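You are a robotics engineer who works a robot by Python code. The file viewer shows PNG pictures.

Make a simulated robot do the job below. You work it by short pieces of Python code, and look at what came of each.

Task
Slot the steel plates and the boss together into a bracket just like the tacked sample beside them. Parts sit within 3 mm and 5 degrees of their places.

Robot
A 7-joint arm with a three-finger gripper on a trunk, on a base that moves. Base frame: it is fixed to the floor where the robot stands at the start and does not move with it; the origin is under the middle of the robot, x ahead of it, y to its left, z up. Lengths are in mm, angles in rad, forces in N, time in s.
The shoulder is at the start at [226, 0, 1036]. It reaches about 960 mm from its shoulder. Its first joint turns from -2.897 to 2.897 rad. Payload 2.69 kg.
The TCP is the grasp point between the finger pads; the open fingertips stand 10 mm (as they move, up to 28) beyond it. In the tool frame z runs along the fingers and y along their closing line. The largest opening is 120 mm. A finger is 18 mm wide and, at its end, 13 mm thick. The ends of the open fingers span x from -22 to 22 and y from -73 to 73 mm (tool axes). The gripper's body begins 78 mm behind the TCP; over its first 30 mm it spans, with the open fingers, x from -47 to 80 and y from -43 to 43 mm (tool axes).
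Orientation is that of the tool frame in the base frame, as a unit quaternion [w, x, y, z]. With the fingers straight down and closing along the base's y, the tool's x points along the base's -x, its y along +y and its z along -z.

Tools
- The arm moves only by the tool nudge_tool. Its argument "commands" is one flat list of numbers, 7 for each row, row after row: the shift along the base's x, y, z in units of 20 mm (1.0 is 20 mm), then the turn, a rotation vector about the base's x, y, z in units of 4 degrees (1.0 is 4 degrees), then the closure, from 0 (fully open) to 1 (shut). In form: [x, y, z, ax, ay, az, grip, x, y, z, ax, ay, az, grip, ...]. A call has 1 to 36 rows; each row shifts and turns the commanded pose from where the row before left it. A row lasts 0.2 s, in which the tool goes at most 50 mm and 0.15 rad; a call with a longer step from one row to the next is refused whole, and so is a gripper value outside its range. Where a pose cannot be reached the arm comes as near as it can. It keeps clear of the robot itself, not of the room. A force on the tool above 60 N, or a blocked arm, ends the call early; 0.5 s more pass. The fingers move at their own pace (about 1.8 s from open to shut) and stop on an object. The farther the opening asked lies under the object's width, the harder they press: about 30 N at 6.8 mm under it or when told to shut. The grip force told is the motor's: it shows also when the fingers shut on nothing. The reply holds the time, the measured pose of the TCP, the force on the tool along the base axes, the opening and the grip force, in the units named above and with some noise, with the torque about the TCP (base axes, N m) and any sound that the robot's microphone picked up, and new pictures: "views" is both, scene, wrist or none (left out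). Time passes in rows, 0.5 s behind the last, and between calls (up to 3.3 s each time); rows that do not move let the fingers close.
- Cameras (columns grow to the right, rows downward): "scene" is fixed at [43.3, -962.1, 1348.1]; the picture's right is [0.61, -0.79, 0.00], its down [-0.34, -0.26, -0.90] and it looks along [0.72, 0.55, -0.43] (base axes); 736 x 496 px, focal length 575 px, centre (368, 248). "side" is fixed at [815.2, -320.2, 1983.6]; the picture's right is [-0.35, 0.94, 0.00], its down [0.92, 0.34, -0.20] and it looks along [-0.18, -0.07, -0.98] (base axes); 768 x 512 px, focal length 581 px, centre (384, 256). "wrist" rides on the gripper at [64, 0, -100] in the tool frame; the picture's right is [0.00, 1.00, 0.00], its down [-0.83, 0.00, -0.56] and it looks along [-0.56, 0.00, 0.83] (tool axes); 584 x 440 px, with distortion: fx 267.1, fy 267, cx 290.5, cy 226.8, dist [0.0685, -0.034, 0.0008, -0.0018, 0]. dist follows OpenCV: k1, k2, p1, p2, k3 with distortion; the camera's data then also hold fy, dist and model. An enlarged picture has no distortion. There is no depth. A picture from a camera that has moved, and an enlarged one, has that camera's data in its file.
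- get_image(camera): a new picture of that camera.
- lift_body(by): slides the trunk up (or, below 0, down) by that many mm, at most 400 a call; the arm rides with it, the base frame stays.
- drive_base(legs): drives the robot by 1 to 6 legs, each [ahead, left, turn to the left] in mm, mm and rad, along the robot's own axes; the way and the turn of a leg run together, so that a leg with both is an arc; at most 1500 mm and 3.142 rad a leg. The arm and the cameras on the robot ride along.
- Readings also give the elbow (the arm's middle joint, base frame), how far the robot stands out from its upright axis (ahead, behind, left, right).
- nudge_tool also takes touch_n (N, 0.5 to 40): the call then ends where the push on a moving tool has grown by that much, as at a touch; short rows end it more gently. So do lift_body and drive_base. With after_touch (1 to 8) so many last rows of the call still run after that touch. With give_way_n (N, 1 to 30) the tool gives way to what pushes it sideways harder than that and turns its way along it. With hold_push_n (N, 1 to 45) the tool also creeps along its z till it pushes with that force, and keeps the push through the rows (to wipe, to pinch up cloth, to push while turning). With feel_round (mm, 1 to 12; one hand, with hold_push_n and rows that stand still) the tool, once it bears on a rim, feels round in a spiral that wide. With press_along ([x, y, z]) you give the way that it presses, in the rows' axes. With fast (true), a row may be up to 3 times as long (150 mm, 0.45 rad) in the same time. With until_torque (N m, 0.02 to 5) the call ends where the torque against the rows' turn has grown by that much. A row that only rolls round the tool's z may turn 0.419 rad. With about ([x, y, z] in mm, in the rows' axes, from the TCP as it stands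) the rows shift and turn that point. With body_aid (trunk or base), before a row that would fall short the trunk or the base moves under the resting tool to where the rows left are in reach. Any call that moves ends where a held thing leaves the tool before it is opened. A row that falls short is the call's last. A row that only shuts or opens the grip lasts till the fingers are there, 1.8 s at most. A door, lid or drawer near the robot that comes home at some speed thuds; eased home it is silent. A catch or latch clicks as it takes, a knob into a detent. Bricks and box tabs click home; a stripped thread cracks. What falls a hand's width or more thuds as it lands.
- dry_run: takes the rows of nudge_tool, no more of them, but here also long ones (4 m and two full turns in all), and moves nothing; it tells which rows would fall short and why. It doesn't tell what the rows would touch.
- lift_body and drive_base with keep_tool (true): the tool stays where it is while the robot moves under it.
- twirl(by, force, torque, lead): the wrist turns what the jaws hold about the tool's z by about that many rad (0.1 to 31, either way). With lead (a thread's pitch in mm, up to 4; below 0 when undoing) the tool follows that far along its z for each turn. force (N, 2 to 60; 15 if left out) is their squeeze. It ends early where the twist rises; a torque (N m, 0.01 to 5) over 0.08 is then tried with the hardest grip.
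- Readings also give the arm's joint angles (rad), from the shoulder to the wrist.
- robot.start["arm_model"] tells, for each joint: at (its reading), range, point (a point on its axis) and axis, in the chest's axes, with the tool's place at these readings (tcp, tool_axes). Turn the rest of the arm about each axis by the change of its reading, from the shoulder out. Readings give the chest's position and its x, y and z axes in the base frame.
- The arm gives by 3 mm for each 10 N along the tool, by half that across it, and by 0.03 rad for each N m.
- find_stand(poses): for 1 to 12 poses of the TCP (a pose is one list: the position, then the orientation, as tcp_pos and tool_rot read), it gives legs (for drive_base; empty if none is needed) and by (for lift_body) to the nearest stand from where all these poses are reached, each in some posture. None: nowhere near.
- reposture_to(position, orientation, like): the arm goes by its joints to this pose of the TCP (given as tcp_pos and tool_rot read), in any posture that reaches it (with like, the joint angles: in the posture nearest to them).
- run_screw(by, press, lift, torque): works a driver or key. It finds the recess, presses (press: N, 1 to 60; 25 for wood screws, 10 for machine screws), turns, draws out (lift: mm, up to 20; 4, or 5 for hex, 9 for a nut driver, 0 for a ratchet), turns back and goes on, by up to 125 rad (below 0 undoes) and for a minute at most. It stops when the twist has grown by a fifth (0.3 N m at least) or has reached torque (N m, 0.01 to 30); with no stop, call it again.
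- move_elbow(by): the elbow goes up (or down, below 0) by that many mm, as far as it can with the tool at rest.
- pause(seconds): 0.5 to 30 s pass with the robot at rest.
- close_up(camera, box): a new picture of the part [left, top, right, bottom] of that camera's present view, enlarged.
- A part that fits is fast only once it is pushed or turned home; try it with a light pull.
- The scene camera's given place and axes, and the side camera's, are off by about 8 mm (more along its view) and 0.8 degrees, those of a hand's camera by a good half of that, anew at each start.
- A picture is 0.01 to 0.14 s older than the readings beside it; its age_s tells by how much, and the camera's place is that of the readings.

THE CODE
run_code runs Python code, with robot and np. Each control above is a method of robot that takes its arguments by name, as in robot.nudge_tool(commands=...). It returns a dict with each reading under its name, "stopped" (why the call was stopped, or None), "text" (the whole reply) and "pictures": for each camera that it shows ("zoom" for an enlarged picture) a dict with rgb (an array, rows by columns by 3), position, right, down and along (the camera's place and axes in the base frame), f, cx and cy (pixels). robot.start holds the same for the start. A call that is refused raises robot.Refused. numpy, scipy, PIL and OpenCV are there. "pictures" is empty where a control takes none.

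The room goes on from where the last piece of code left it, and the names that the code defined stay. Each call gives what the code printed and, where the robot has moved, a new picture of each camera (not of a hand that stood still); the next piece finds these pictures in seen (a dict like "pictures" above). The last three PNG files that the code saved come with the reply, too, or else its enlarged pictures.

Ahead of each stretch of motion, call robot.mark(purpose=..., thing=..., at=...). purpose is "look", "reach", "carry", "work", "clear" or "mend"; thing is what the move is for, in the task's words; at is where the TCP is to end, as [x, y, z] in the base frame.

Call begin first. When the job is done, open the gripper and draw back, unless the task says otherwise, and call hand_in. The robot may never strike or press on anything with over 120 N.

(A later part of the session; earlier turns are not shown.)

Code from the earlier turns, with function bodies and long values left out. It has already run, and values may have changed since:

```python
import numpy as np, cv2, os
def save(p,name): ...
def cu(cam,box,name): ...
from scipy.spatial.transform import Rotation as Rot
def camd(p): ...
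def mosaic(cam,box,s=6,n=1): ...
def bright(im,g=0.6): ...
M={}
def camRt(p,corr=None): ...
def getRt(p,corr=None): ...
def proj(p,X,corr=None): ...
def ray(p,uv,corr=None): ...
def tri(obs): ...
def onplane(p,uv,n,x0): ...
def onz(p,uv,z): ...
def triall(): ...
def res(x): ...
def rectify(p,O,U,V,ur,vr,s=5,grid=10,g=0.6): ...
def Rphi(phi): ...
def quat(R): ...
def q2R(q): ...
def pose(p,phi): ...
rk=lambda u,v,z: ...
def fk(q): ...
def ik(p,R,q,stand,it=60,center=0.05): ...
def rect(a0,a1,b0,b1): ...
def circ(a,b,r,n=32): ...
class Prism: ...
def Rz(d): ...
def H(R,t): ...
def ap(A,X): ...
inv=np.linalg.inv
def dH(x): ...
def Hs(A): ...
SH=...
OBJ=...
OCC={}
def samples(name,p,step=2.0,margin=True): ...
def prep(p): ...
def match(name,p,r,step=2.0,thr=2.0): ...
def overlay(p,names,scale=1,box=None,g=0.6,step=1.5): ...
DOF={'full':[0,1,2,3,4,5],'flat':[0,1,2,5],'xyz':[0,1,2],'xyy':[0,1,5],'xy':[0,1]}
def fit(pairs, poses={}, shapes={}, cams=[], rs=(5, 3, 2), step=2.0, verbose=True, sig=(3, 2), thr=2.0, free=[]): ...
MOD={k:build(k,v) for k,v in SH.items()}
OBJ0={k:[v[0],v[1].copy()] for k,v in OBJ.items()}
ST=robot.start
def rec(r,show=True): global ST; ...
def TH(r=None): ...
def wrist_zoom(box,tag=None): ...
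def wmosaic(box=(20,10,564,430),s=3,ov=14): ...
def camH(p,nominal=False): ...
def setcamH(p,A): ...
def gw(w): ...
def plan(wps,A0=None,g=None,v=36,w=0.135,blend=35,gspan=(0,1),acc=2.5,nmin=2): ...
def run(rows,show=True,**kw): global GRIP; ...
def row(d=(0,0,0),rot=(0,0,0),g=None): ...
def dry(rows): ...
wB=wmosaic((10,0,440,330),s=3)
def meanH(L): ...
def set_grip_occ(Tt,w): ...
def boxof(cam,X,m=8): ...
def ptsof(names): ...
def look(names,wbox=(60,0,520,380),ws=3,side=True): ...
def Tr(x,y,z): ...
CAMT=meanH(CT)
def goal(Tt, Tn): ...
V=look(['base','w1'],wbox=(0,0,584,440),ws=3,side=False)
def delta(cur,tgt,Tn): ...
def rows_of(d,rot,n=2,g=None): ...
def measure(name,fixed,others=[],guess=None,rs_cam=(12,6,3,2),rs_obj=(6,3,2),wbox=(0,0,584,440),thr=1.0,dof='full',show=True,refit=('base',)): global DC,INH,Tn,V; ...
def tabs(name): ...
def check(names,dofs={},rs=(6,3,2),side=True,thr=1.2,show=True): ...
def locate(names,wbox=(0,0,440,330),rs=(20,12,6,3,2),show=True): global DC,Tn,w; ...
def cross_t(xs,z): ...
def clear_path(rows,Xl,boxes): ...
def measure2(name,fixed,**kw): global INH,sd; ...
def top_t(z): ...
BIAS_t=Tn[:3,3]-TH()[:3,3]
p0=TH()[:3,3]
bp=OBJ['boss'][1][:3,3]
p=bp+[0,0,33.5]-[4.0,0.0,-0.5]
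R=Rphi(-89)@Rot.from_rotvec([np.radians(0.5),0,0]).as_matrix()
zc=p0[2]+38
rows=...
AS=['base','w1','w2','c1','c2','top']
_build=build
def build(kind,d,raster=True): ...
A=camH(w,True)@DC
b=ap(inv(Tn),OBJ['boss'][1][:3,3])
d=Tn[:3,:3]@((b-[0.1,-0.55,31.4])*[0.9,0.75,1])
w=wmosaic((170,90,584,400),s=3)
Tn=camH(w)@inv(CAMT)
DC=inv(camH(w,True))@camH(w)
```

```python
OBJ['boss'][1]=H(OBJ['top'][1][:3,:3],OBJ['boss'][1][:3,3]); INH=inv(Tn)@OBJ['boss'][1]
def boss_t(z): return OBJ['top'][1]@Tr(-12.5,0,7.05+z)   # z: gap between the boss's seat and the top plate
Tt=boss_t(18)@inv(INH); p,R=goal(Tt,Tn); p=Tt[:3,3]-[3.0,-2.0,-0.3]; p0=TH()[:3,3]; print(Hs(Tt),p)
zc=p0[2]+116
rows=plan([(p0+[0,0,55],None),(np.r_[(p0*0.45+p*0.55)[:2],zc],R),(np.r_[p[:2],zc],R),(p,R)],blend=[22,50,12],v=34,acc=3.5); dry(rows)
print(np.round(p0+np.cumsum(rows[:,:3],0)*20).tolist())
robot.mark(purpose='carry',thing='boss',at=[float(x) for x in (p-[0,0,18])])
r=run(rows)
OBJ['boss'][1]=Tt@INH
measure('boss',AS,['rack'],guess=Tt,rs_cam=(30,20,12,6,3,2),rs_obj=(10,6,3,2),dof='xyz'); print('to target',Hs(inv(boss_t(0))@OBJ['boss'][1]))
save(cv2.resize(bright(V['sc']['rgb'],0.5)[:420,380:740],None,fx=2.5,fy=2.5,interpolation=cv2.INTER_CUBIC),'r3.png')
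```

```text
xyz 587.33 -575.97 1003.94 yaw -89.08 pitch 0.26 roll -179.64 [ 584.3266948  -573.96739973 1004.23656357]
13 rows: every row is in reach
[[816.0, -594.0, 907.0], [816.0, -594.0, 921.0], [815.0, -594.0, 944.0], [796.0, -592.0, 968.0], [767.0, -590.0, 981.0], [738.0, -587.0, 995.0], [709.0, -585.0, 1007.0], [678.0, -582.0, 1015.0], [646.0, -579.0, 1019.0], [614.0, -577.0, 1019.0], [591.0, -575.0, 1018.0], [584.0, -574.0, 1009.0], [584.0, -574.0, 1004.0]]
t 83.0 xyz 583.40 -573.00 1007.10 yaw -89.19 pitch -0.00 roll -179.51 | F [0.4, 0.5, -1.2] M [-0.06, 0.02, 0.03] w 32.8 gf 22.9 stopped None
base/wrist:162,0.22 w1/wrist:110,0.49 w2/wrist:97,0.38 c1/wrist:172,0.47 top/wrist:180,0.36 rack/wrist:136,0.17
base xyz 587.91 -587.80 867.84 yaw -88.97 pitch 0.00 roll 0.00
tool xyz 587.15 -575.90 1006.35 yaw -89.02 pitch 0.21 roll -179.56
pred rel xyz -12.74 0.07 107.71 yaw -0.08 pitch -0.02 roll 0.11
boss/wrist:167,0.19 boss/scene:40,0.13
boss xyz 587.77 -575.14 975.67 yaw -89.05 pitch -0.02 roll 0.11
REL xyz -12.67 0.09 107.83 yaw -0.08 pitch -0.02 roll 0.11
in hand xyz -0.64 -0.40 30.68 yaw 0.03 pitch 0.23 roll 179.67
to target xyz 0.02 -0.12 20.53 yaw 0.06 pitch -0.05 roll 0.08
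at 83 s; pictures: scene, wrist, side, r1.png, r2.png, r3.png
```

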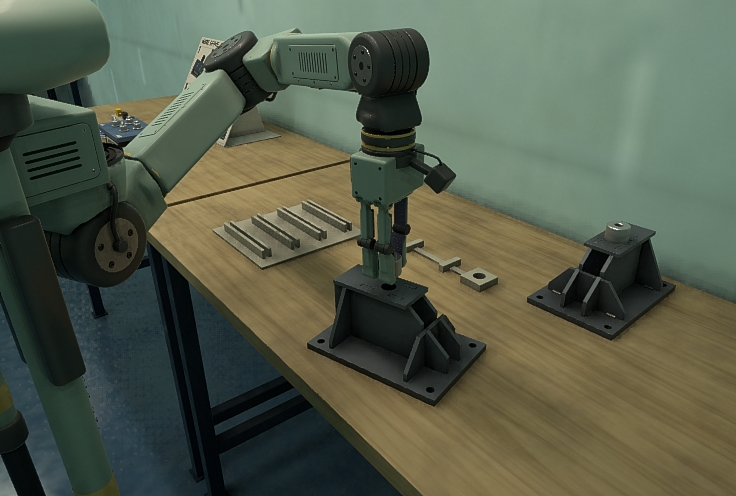

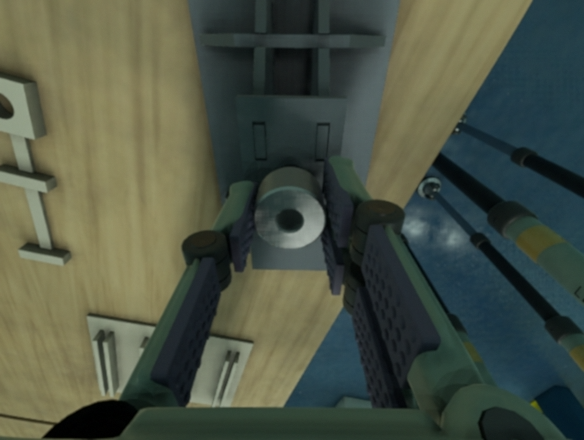

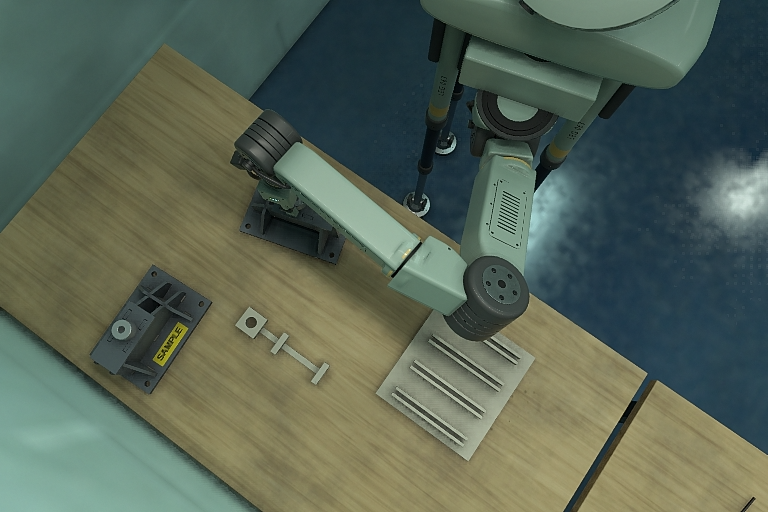

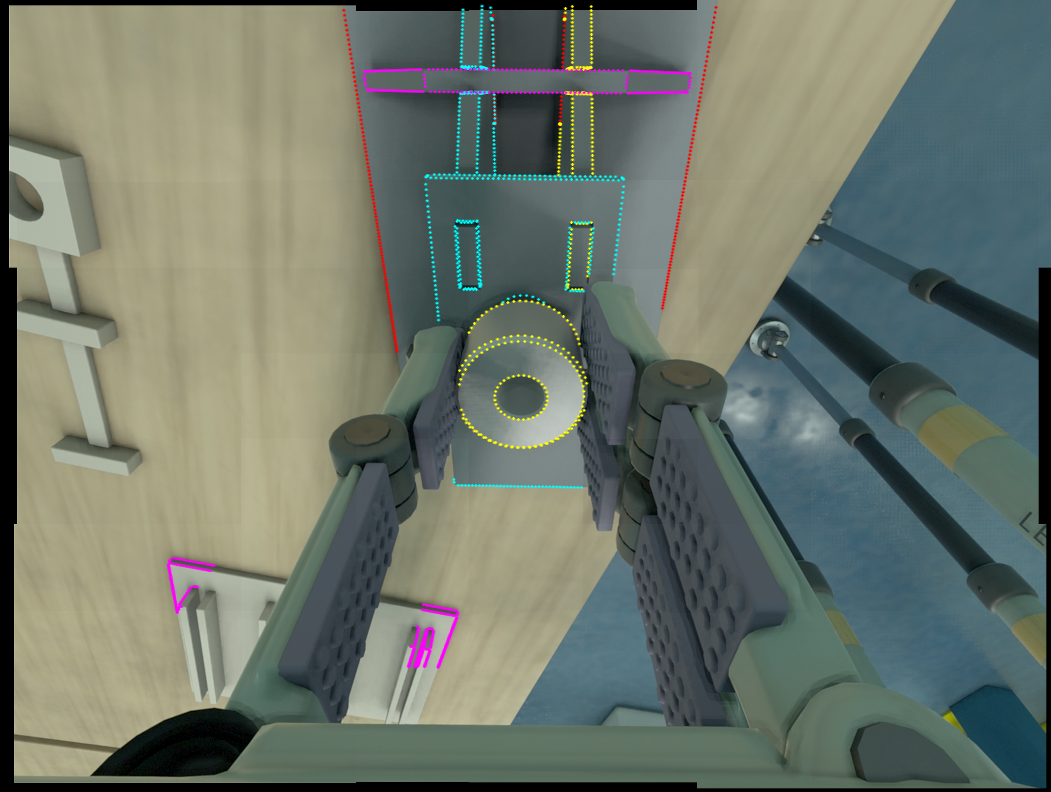

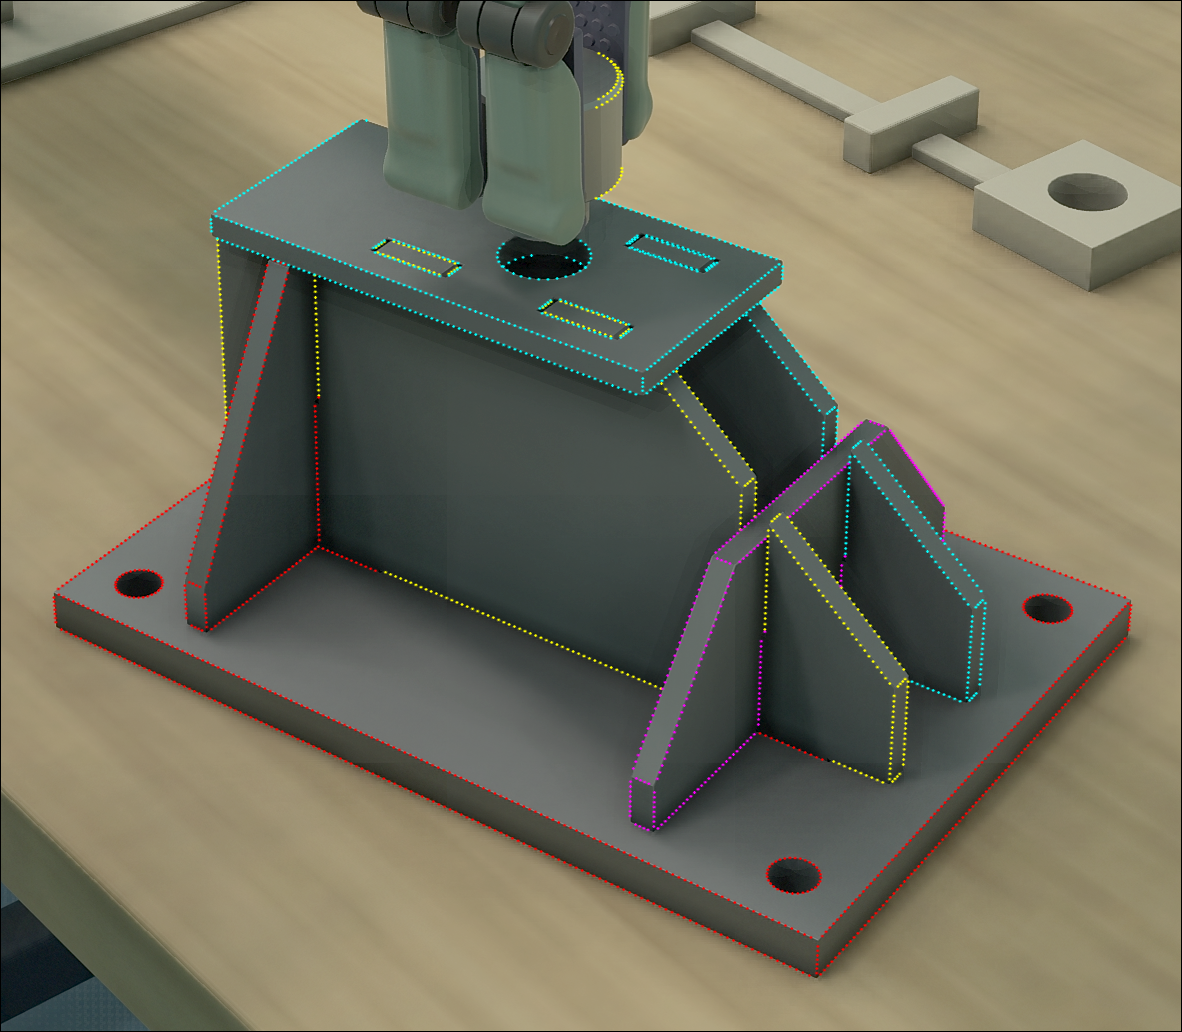

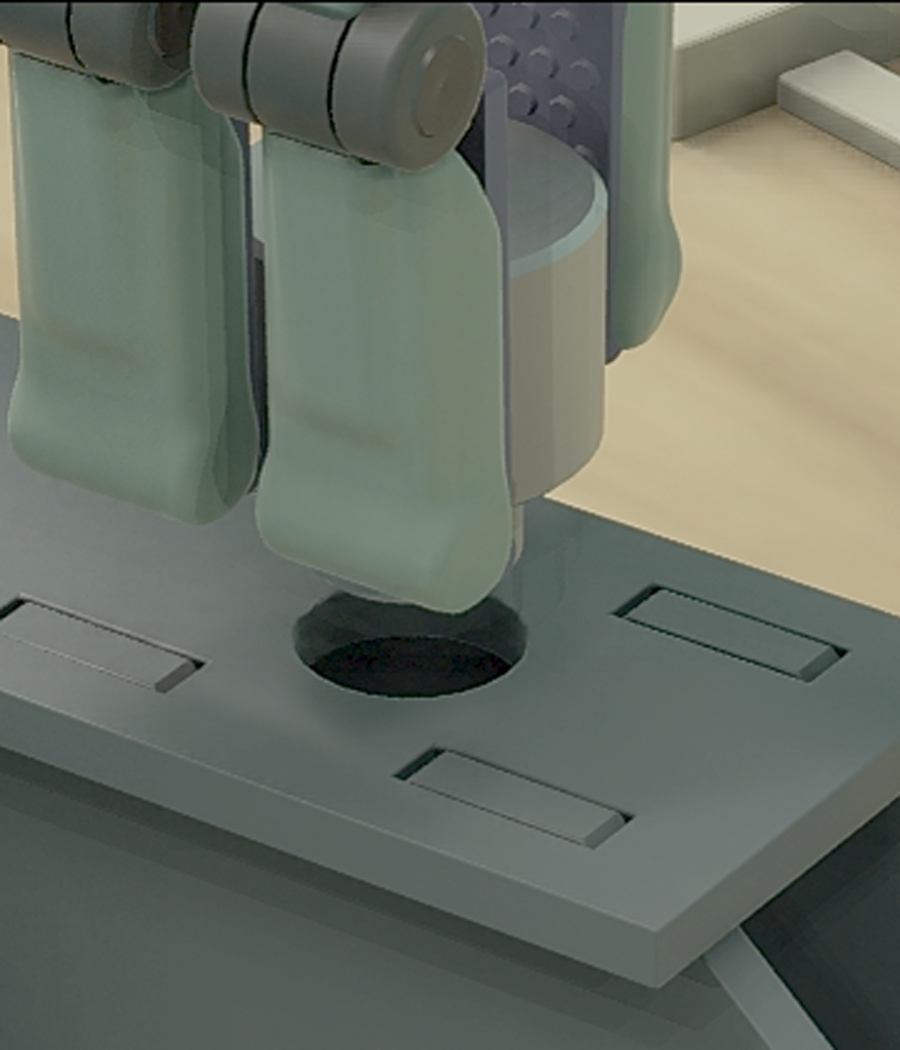

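```python
rows=np.vstack([row((0,0,-z)) for z in (3,3.5,2,2,3,3,2.5,1.5,0.8)])
r=run(rows,touch_n=7)
measure('boss',AS,['rack'],rs_cam=(20,12,6,3,2),rs_obj=(8,4,2),dof='xyz'); print('to target',Hs(inv(boss_t(0))@OBJ['boss'][1]))
```

```text
t 84.7 xyz 582.10 -575.00 995.60 yaw -89.19 pitch -0.00 roll -179.51 | F [0.3, 0.2, -0.9] M [0.02, 0.01, 0.04] w 32.8 gf 23.0 stopped stopped in row 6: the force on the tool changed by as much as was asked; the commanded pose now lies on the row's line, as far along as the tool got
base/wrist:157,0.25 w1/wrist:114,0.58 w2/wrist:95,0.29 c1/wrist:166,0.50 top/wrist:162,0.38 rack/wrist:183,0.13
base xyz 587.91 -587.80 867.84 yaw -88.97 pitch 0.00 roll 0.00
tool xyz 585.90 -577.26 997.35 yaw -89.06 pitch 0.23 roll -179.60
pred rel xyz -11.34 -1.20 98.83 yaw -0.12 pitch -0.00 roll 0.07
boss/wrist:157,0.55 boss/scene:40,0.71
boss xyz 586.48 -575.86 966.53 yaw -89.09 pitch -0.00 roll 0.07
REL xyz -11.97 -1.21 98.69 yaw -0.12 pitch -0.00 roll 0.07
in hand xyz -1.27 -0.39 30.83 yaw 0.03 pitch 0.23 roll 179.67
to target xyz 0.73 -1.42 11.39 yaw 0.02 pitch -0.03 roll 0.04
at 85 s; pictures: scene, wrist, side, r1.png, r2.png
```

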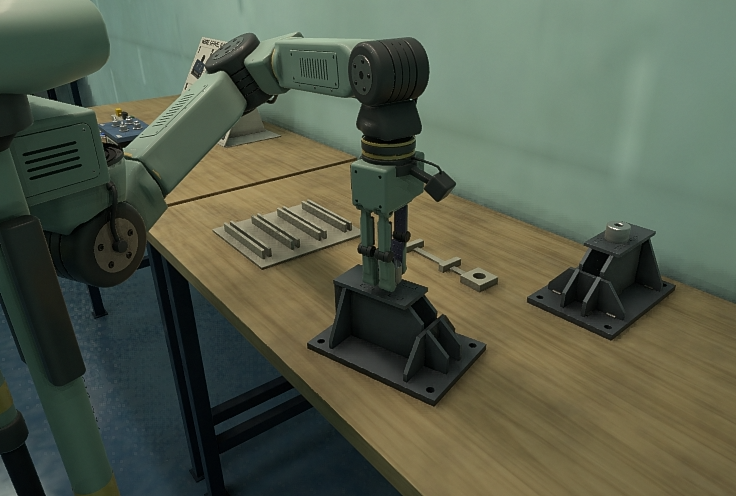

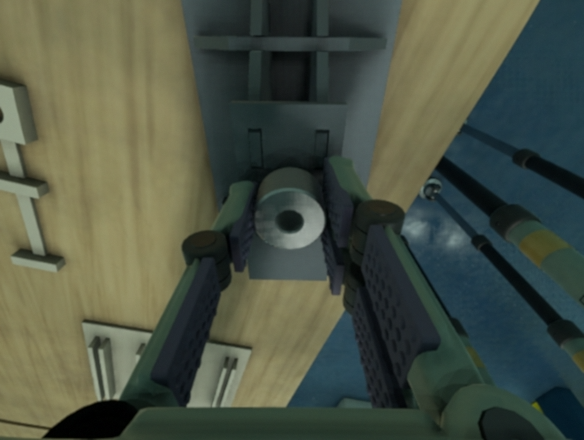

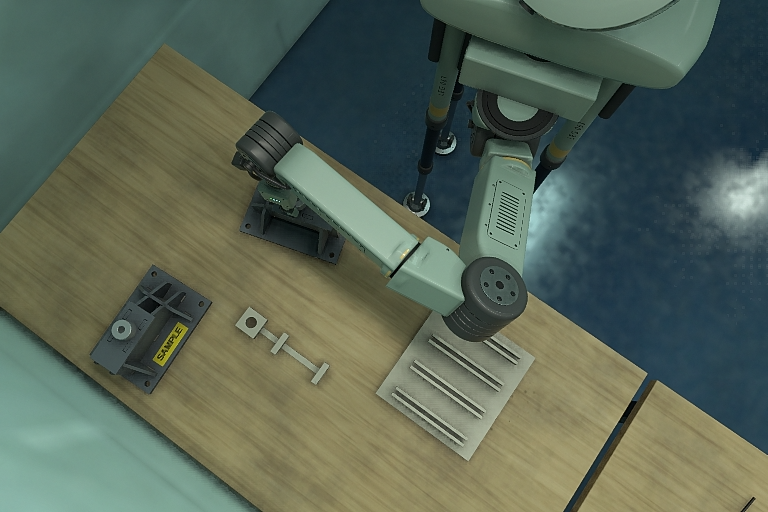

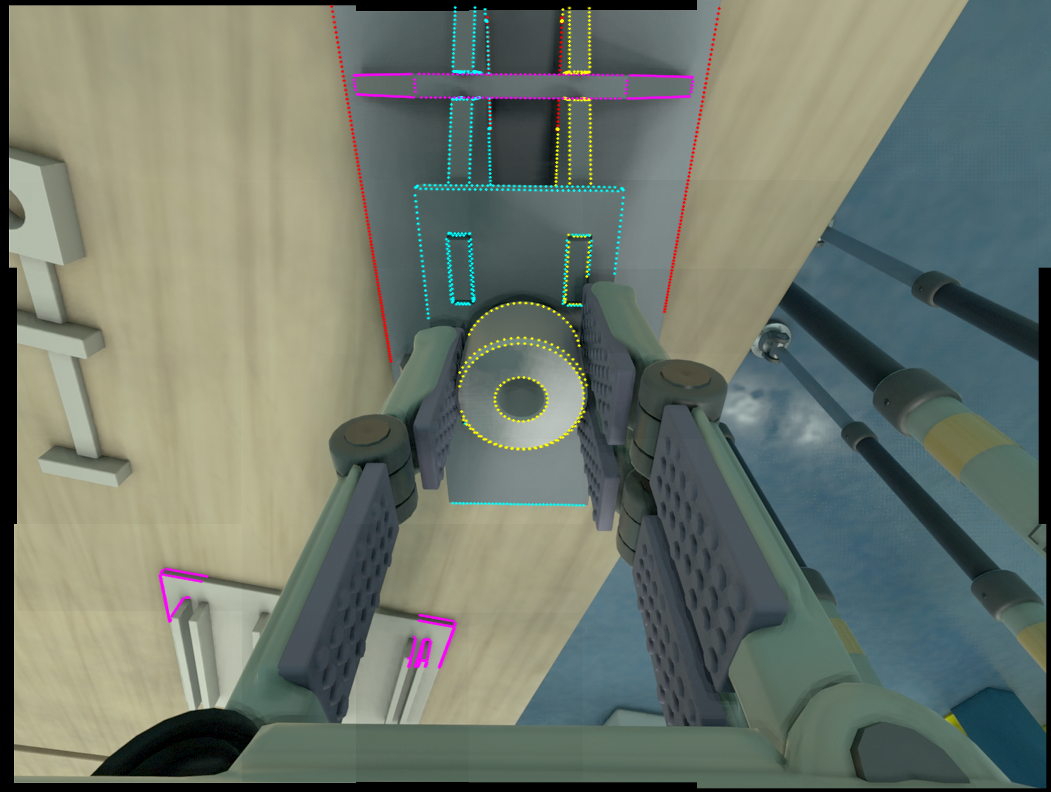

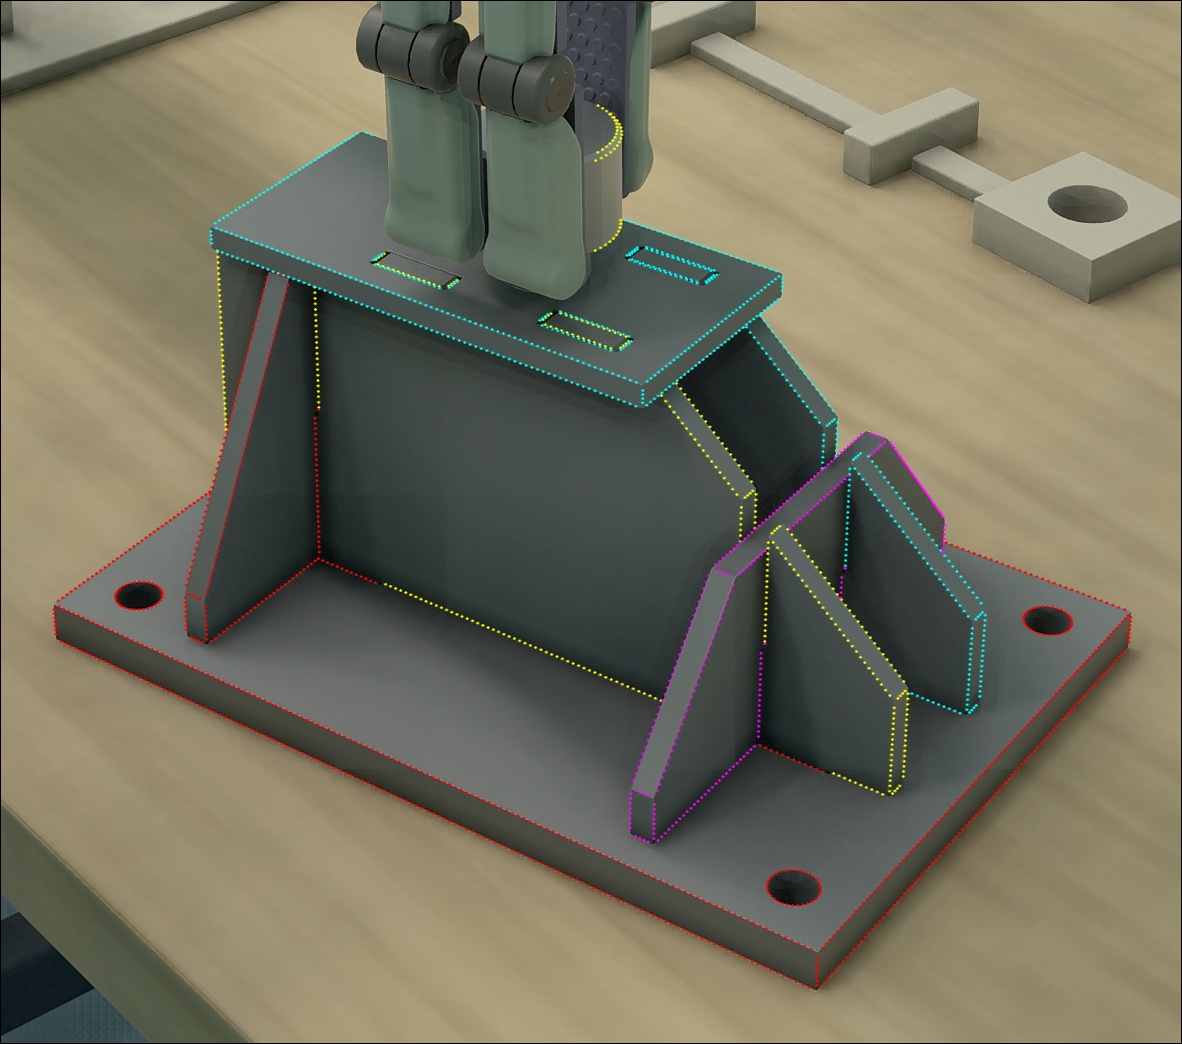

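```python
DOF['tilt']=[0,1,2,3,4]
w6=wmosaic((235,150,345,265),s=6); w6['Rt']=V['w']['Rt']
fit([('boss',w6),('boss',V['sc'])],poses={'boss':'tilt'},rs=(8,5,3,2),thr=1.0,step=1.5)
E=inv(boss_t(0))@OBJ['boss'][1]; print(Hs(E),'spigot tip',np.round(ap(E,[0,0,-13]),2)); INH=inv(Tn)@OBJ['boss'][1]; print(Hs(INH))
save(overlay(w6,['boss']),'r1.png'); save(overlay(V['sc'],['boss'],scale=3,box=(480,60,720,340)),'r2.png')
```

```text
boss/wrist:169,0.27 boss/scene:40,0.46
boss xyz 586.48 -576.45 966.63 yaw -89.09 pitch -1.23 roll 0.03
xyz 1.32 -1.43 11.49 yaw 0.02 pitch -1.26 roll 0.00 spigot tip [ 1.61 -1.43 -1.5 ]
xyz -0.67 -0.38 30.72 yaw 0.03 pitch 1.46 roll 179.63
at 85 s; pictures: r1.png, r2.png
```

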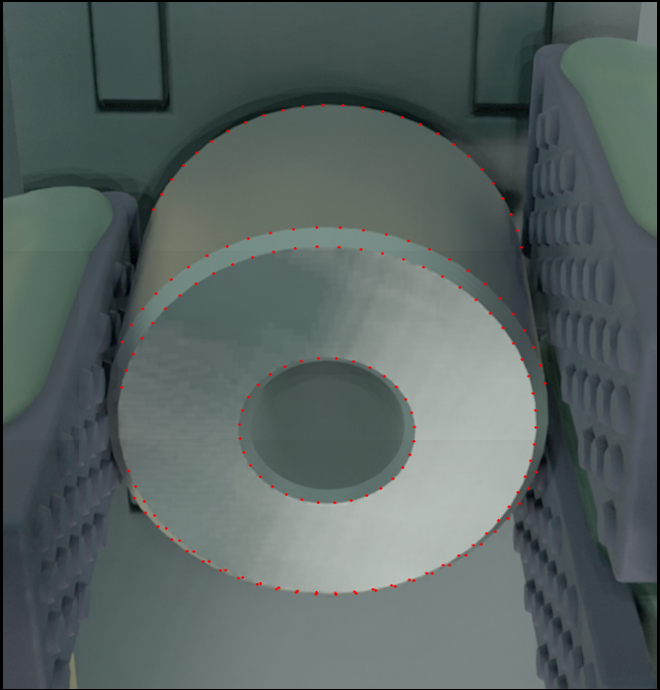

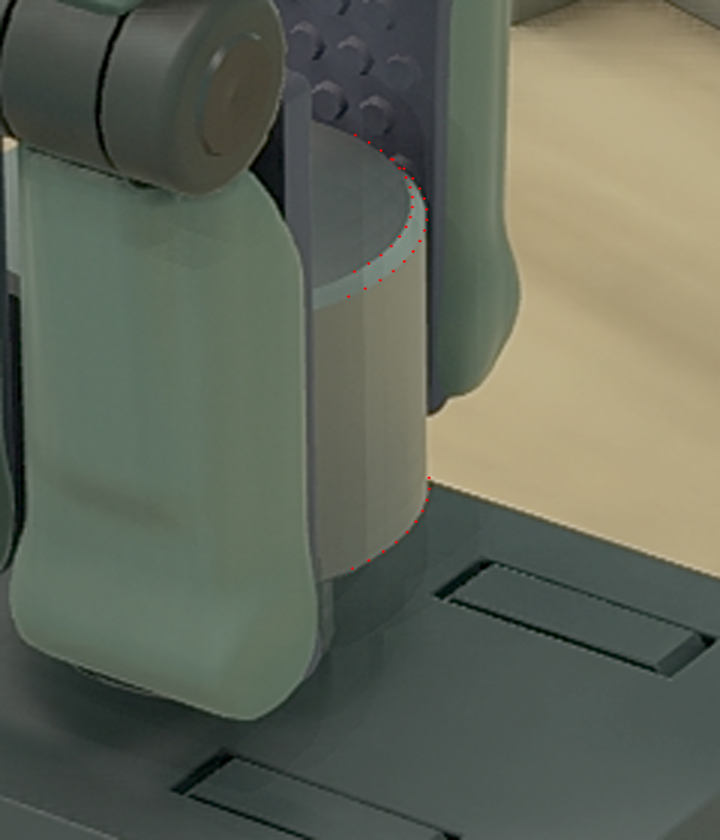

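```python
d,rot=delta(OBJ['boss'][1],boss_t(11.9),Tn); rot[2]=0; print(d,rot); d[:2]*=0.9
rows=np.vstack([rows_of(d,rot,2)]+[row((0,0,-z)) for z in (1,1.5,2,2.5,2.5,2,1.2)])
r=run(rows,touch_n=8)
measure('boss',AS,['rack'],rs_cam=(20,12,6,3,2),rs_obj=(8,4,2),dof='tilt'); print('to target',Hs(inv(boss_t(0))@OBJ['boss'][1]))
```

```text
[1.41925603 0.67009598 0.38390744] [1.25914557 0.02122242 0.        ]
t 86.7 xyz 583.20 -574.30 984.90 yaw -89.19 pitch 0.97 roll -179.51 | F [0.6, 1.1, 5.1] M [0.02, 0.02, 0.0] w 32.8 gf 23.7 stopped None
base/wrist:156,0.16 w1/wrist:108,0.43 w2/wrist:87,0.33 c1/wrist:172,0.47 top/wrist:158,0.55 rack/wrist:216,0.27
base xyz 587.91 -587.80 867.84 yaw -88.97 pitch 0.00 roll 0.00
tool xyz 587.32 -575.93 985.73 yaw -89.07 pitch 1.24 roll -179.74
pred rel xyz -13.22 0.15 87.20 yaw -0.13 pitch -0.22 roll -0.11
boss/wrist:165,0.28 boss/scene:39,0.67
boss xyz 587.75 -574.45 954.96 yaw -89.10 pitch 0.09 roll -0.18
REL xyz -13.35 0.09 87.12 yaw -0.13 pitch 0.09 roll -0.18
in hand xyz -0.80 -0.32 30.80 yaw 0.03 pitch 1.15 roll 179.56
to target xyz -0.65 -0.13 -0.18 yaw 0.01 pitch 0.06 roll -0.21
at 87 s; pictures: scene, wrist, side, r1.png, r2.png
```

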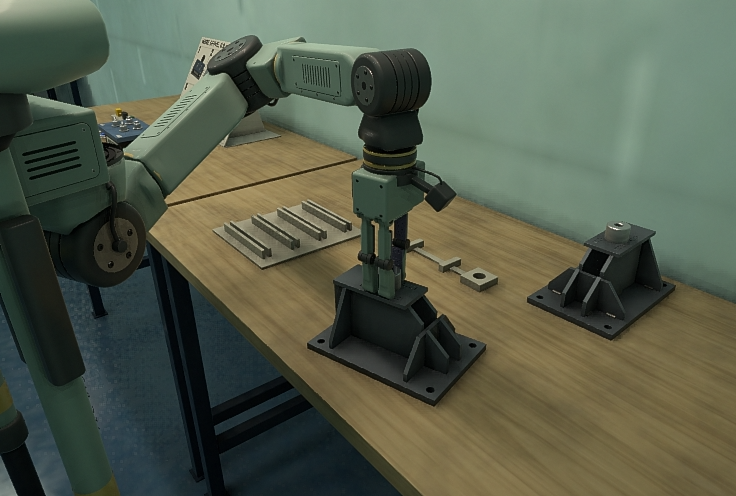

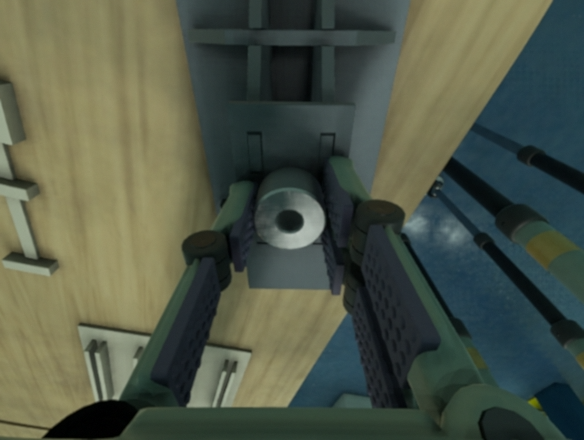

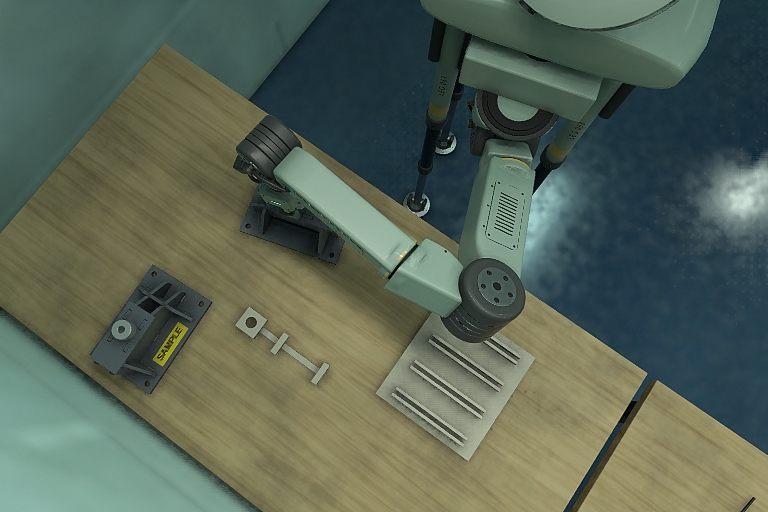

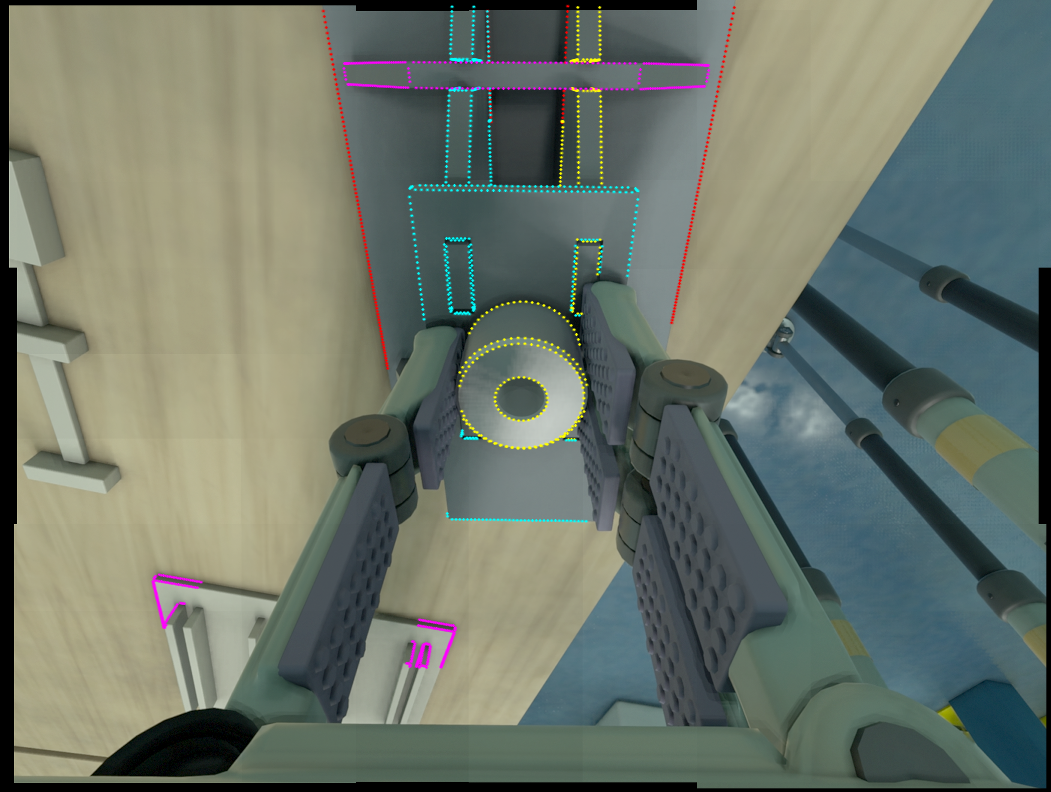

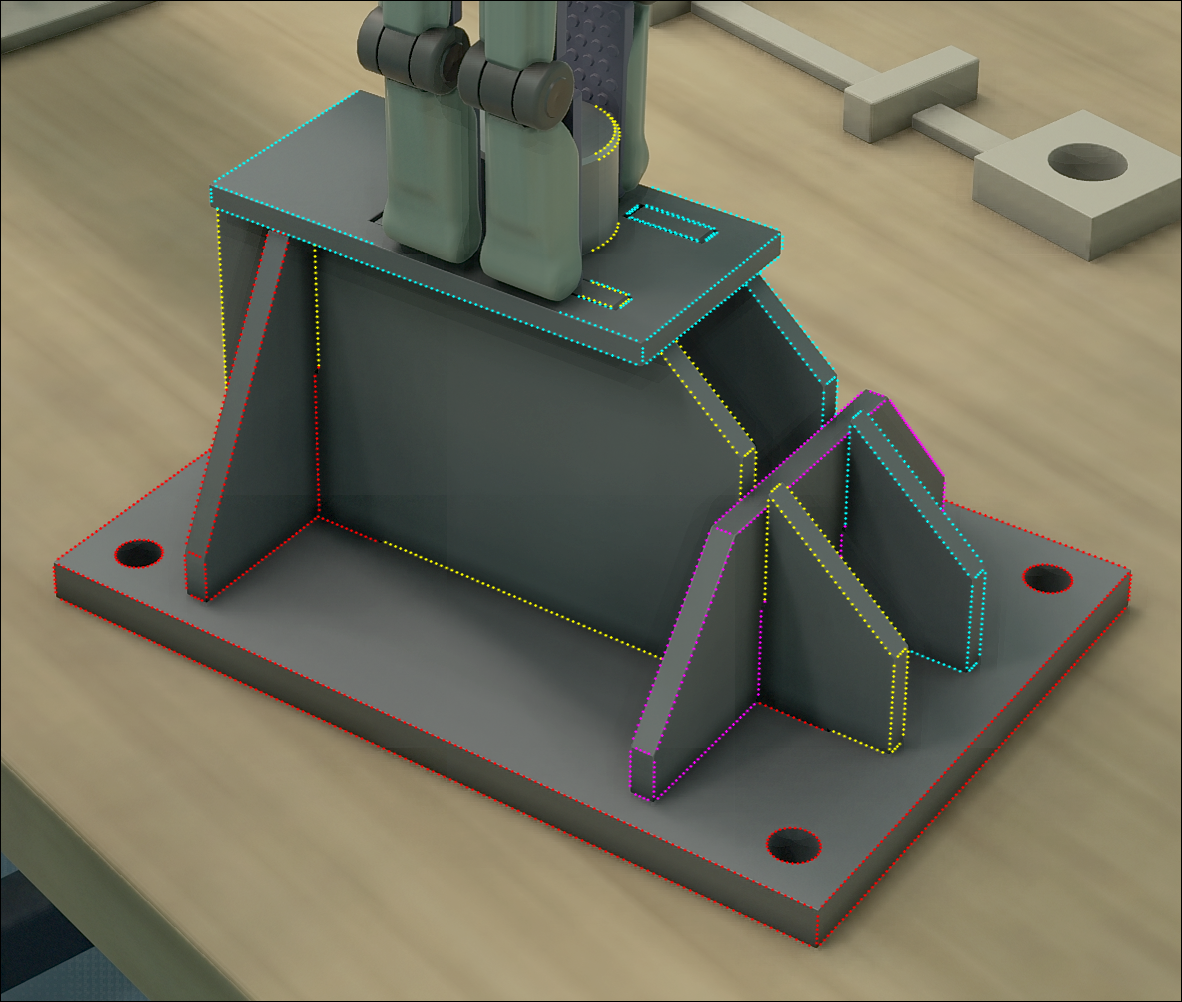

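```python
p0=TH()[:3,3]; pe=np.array([660,-380,1090.])
robot.mark(purpose='clear',thing='boss',at=[float(x) for x in pe])
run(row(g=gw(56)))
rows=plan([(p0+[0,0,75],None),(pe,Rphi(-89))],g=0.0,blend=30,v=36,gspan=(0.2,1)); dry(rows)
r=run(rows)
OCC.clear()
AS=['base','w1','w2','c1','c2','top','boss']
U=check(AS,dofs={'boss':'tilt'},show=False)
SS=['Sb','Sw1','Sw2','Sc1','Sc2','St','Sboss']
U2=look(SS,wbox=None); fit([(n,U2[k]) for n in SS for k in U2],poses={n:('xyz' if n=='Sboss' else 'flat') for n in SS},rs=(3,2),verbose=False)
for a,b in zip(['w1','w2','c1','c2','top','boss'],SS[1:]):
    A=inv(OBJ['base'][1])@OBJ[a][1]; B=inv(OBJ['Sb'][1])@OBJ[b][1]; D=inv(B)@A
    print(a,'off sample by %.2f mm'%np.linalg.norm(D[:3,3]),'%.2f deg'%np.degrees(Rot.from_matrix(D[:3,:3]).magnitude()))
print('sample moved',np.round(OBJ['Sb'][1][:3,3]-OBJ0['Sb'][1][:3,3],2),'base moved',np.round(OBJ['base'][1][:3,3]-OBJ0['base'][1][:3,3],2))
U3=look(['rack','block'],wbox=None,side=False); fit([(n,U3['sc']) for n in('rack','block')],poses={'rack':'xyy','block':'xyy'},rs=(4,2))
save(bright(U['sc']['rgb']),'r1.png'); save(bright(U['sd']['rgb']),'r2.png')
```

```text
t 87.8 xyz 583.20 -574.30 984.90 yaw -89.02 pitch 1.05 roll -179.42 | F [-0.2, -0.9, 0.0] M [-0.01, 0.01, 0.01] w 55.5 gf 0.0 stopped None
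11 rows: every row is in reach
t 90.4 xyz 659.00 -381.10 1088.60 yaw -89.35 pitch 0.33 roll 179.68 | F [0.3, 0.1, -0.4] M [-0.01, 0.02, 0.0] w 119.6 gf 0.0 stopped None
base/scene:526,0.15 base/side:705,0.23 w1/scene:165,0.23 w1/side:269,0.24 w2/scene:273,0.20 w2/side:263,0.27 c1/scene:189,0.17 c1/side:215,0.17 c2/scene:134,0.18 c2/side:174,0.11 top/scene:323,0.18 top/side:336,0.17 boss/scene:168,0.09 boss/side:185,0.10
base xyz 587.89 -587.79 867.84 yaw -88.96 pitch 0.00 roll 0.00
w1 xyz 605.06 -587.24 867.96 yaw -88.88 pitch -0.01 roll 0.02
w2 xyz 571.12 -587.81 868.08 yaw -88.92 pitch 0.10 roll 0.04
c1 xyz 589.28 -642.36 868.01 yaw 1.06 pitch 0.11 roll -0.06
c2 xyz 586.86 -522.01 868.22 yaw 1.10 pitch 0.01 roll 0.23
top xyz 587.94 -587.55 948.08 yaw -89.10 pitch 0.00 roll 0.02
boss xyz 587.48 -574.51 955.08 yaw -89.10 pitch 0.07 roll -0.05
rel w1 xyz -0.24 17.18 0.12 yaw 0.08 pitch -0.01 roll 0.02
rel w2 xyz -0.28 -16.77 0.24 yaw 0.04 pitch 0.10 roll 0.04
rel c1 xyz 54.59 0.39 0.17 yaw 90.02 pitch 0.11 roll -0.06
rel c2 xyz -65.79 0.16 0.38 yaw 90.06 pitch 0.01 roll 0.23
rel top xyz -0.24 0.05 80.24 yaw -0.13 pitch 0.00 roll 0.02
rel boss xyz -13.29 -0.18 87.24 yaw -0.14 pitch 0.07 roll -0.05
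w1 off sample by 0.28 mm 0.08 deg
w2 off sample by 0.30 mm 0.13 deg
c1 off sample by 0.59 mm 0.13 deg
c2 off sample by 0.69 mm 0.23 deg
top off sample by 0.28 mm 0.15 deg
boss off sample by 0.77 mm 0.14 deg
sample moved [-0.02 -0.    0.01] base moved [ 0.01 -0.    0.  ]
rack/scene:2296,0.26 block/scene:153,0.20
rack xyz 776.08 -194.42 863.11 yaw 74.94 pitch 0.00 roll 0.00
block xyz 818.79 -593.96 871.58 yaw -15.10 pitch 0.00 roll 0.00
at 90 s; pictures: scene, wrist, side, r1.png, r2.png
```

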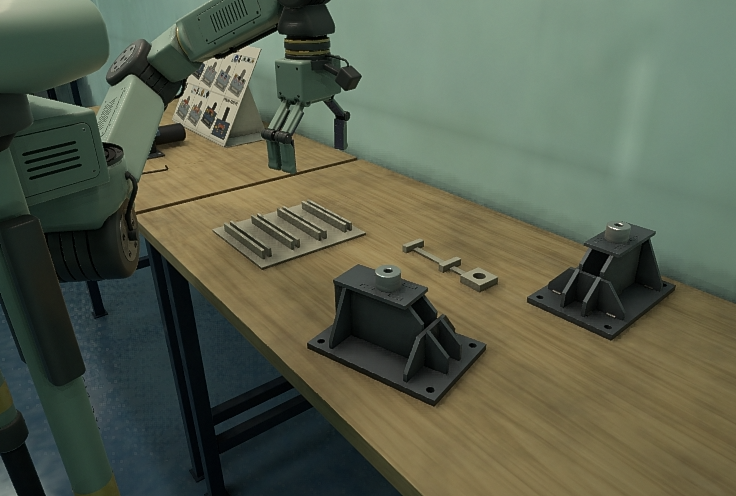

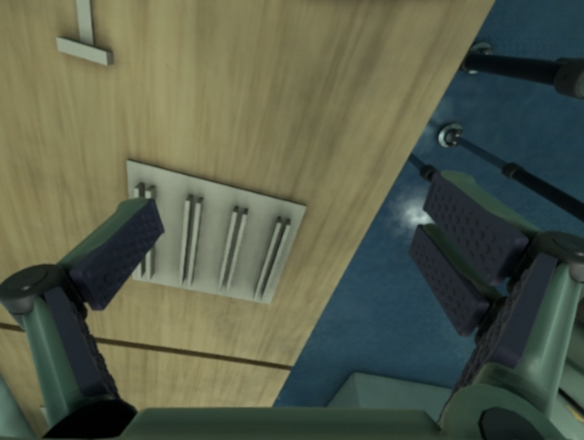

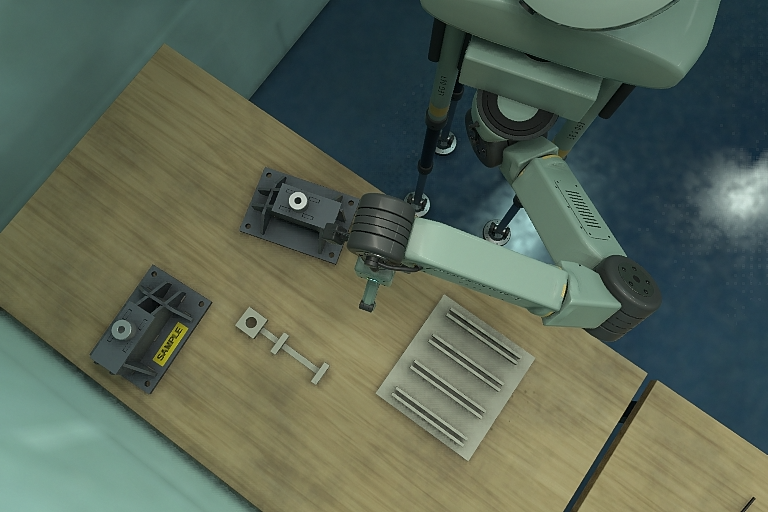

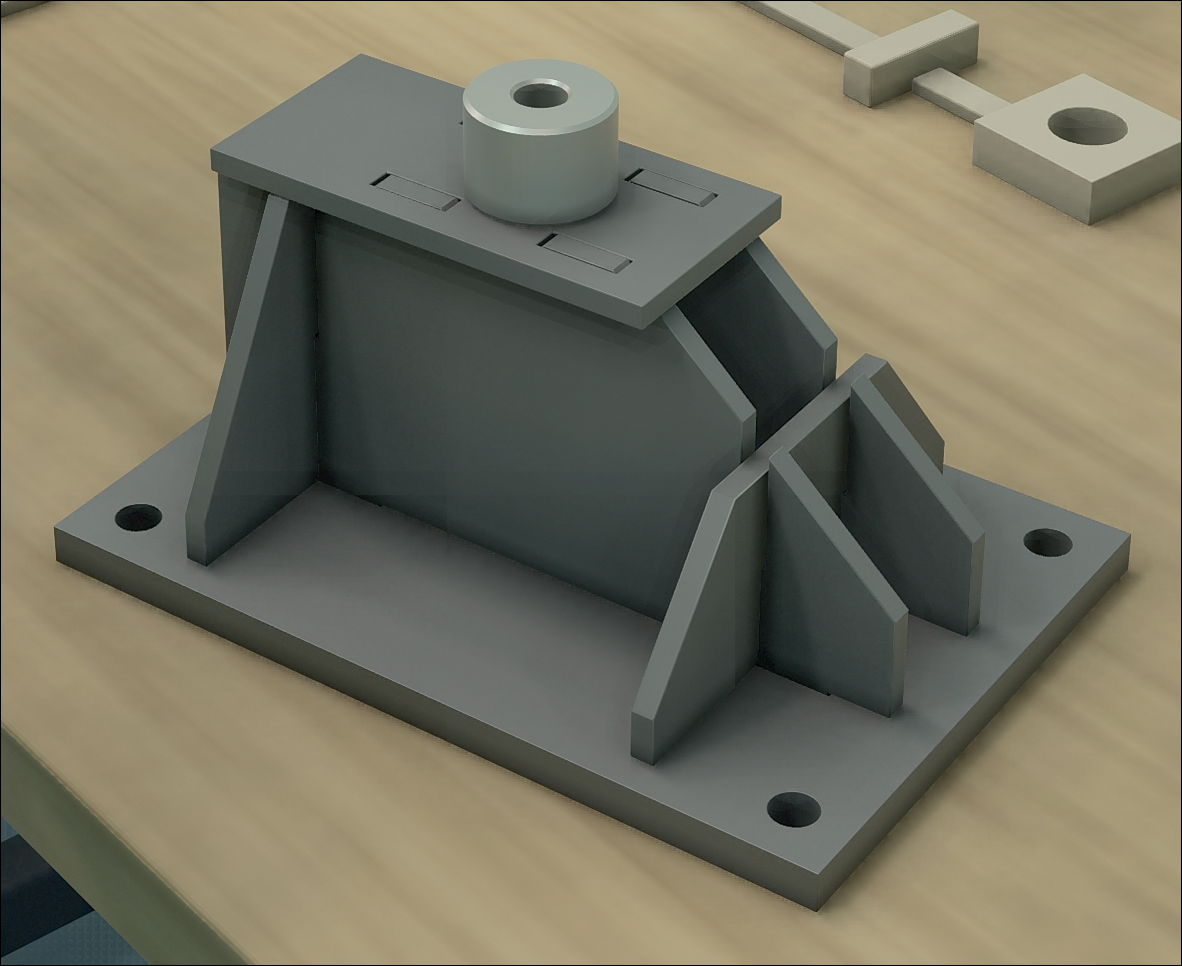

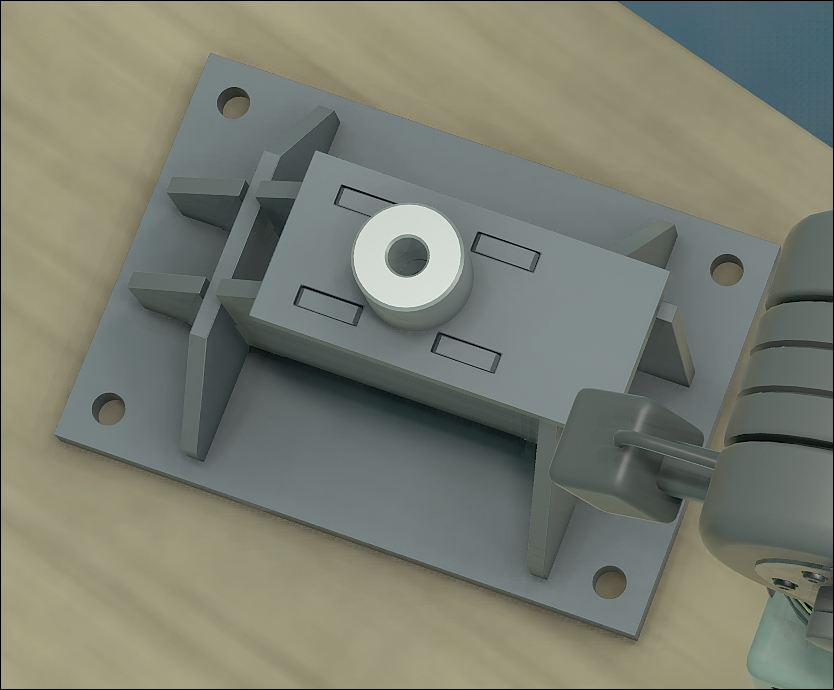

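Request:
hand_in()

```text
Handed in.
```

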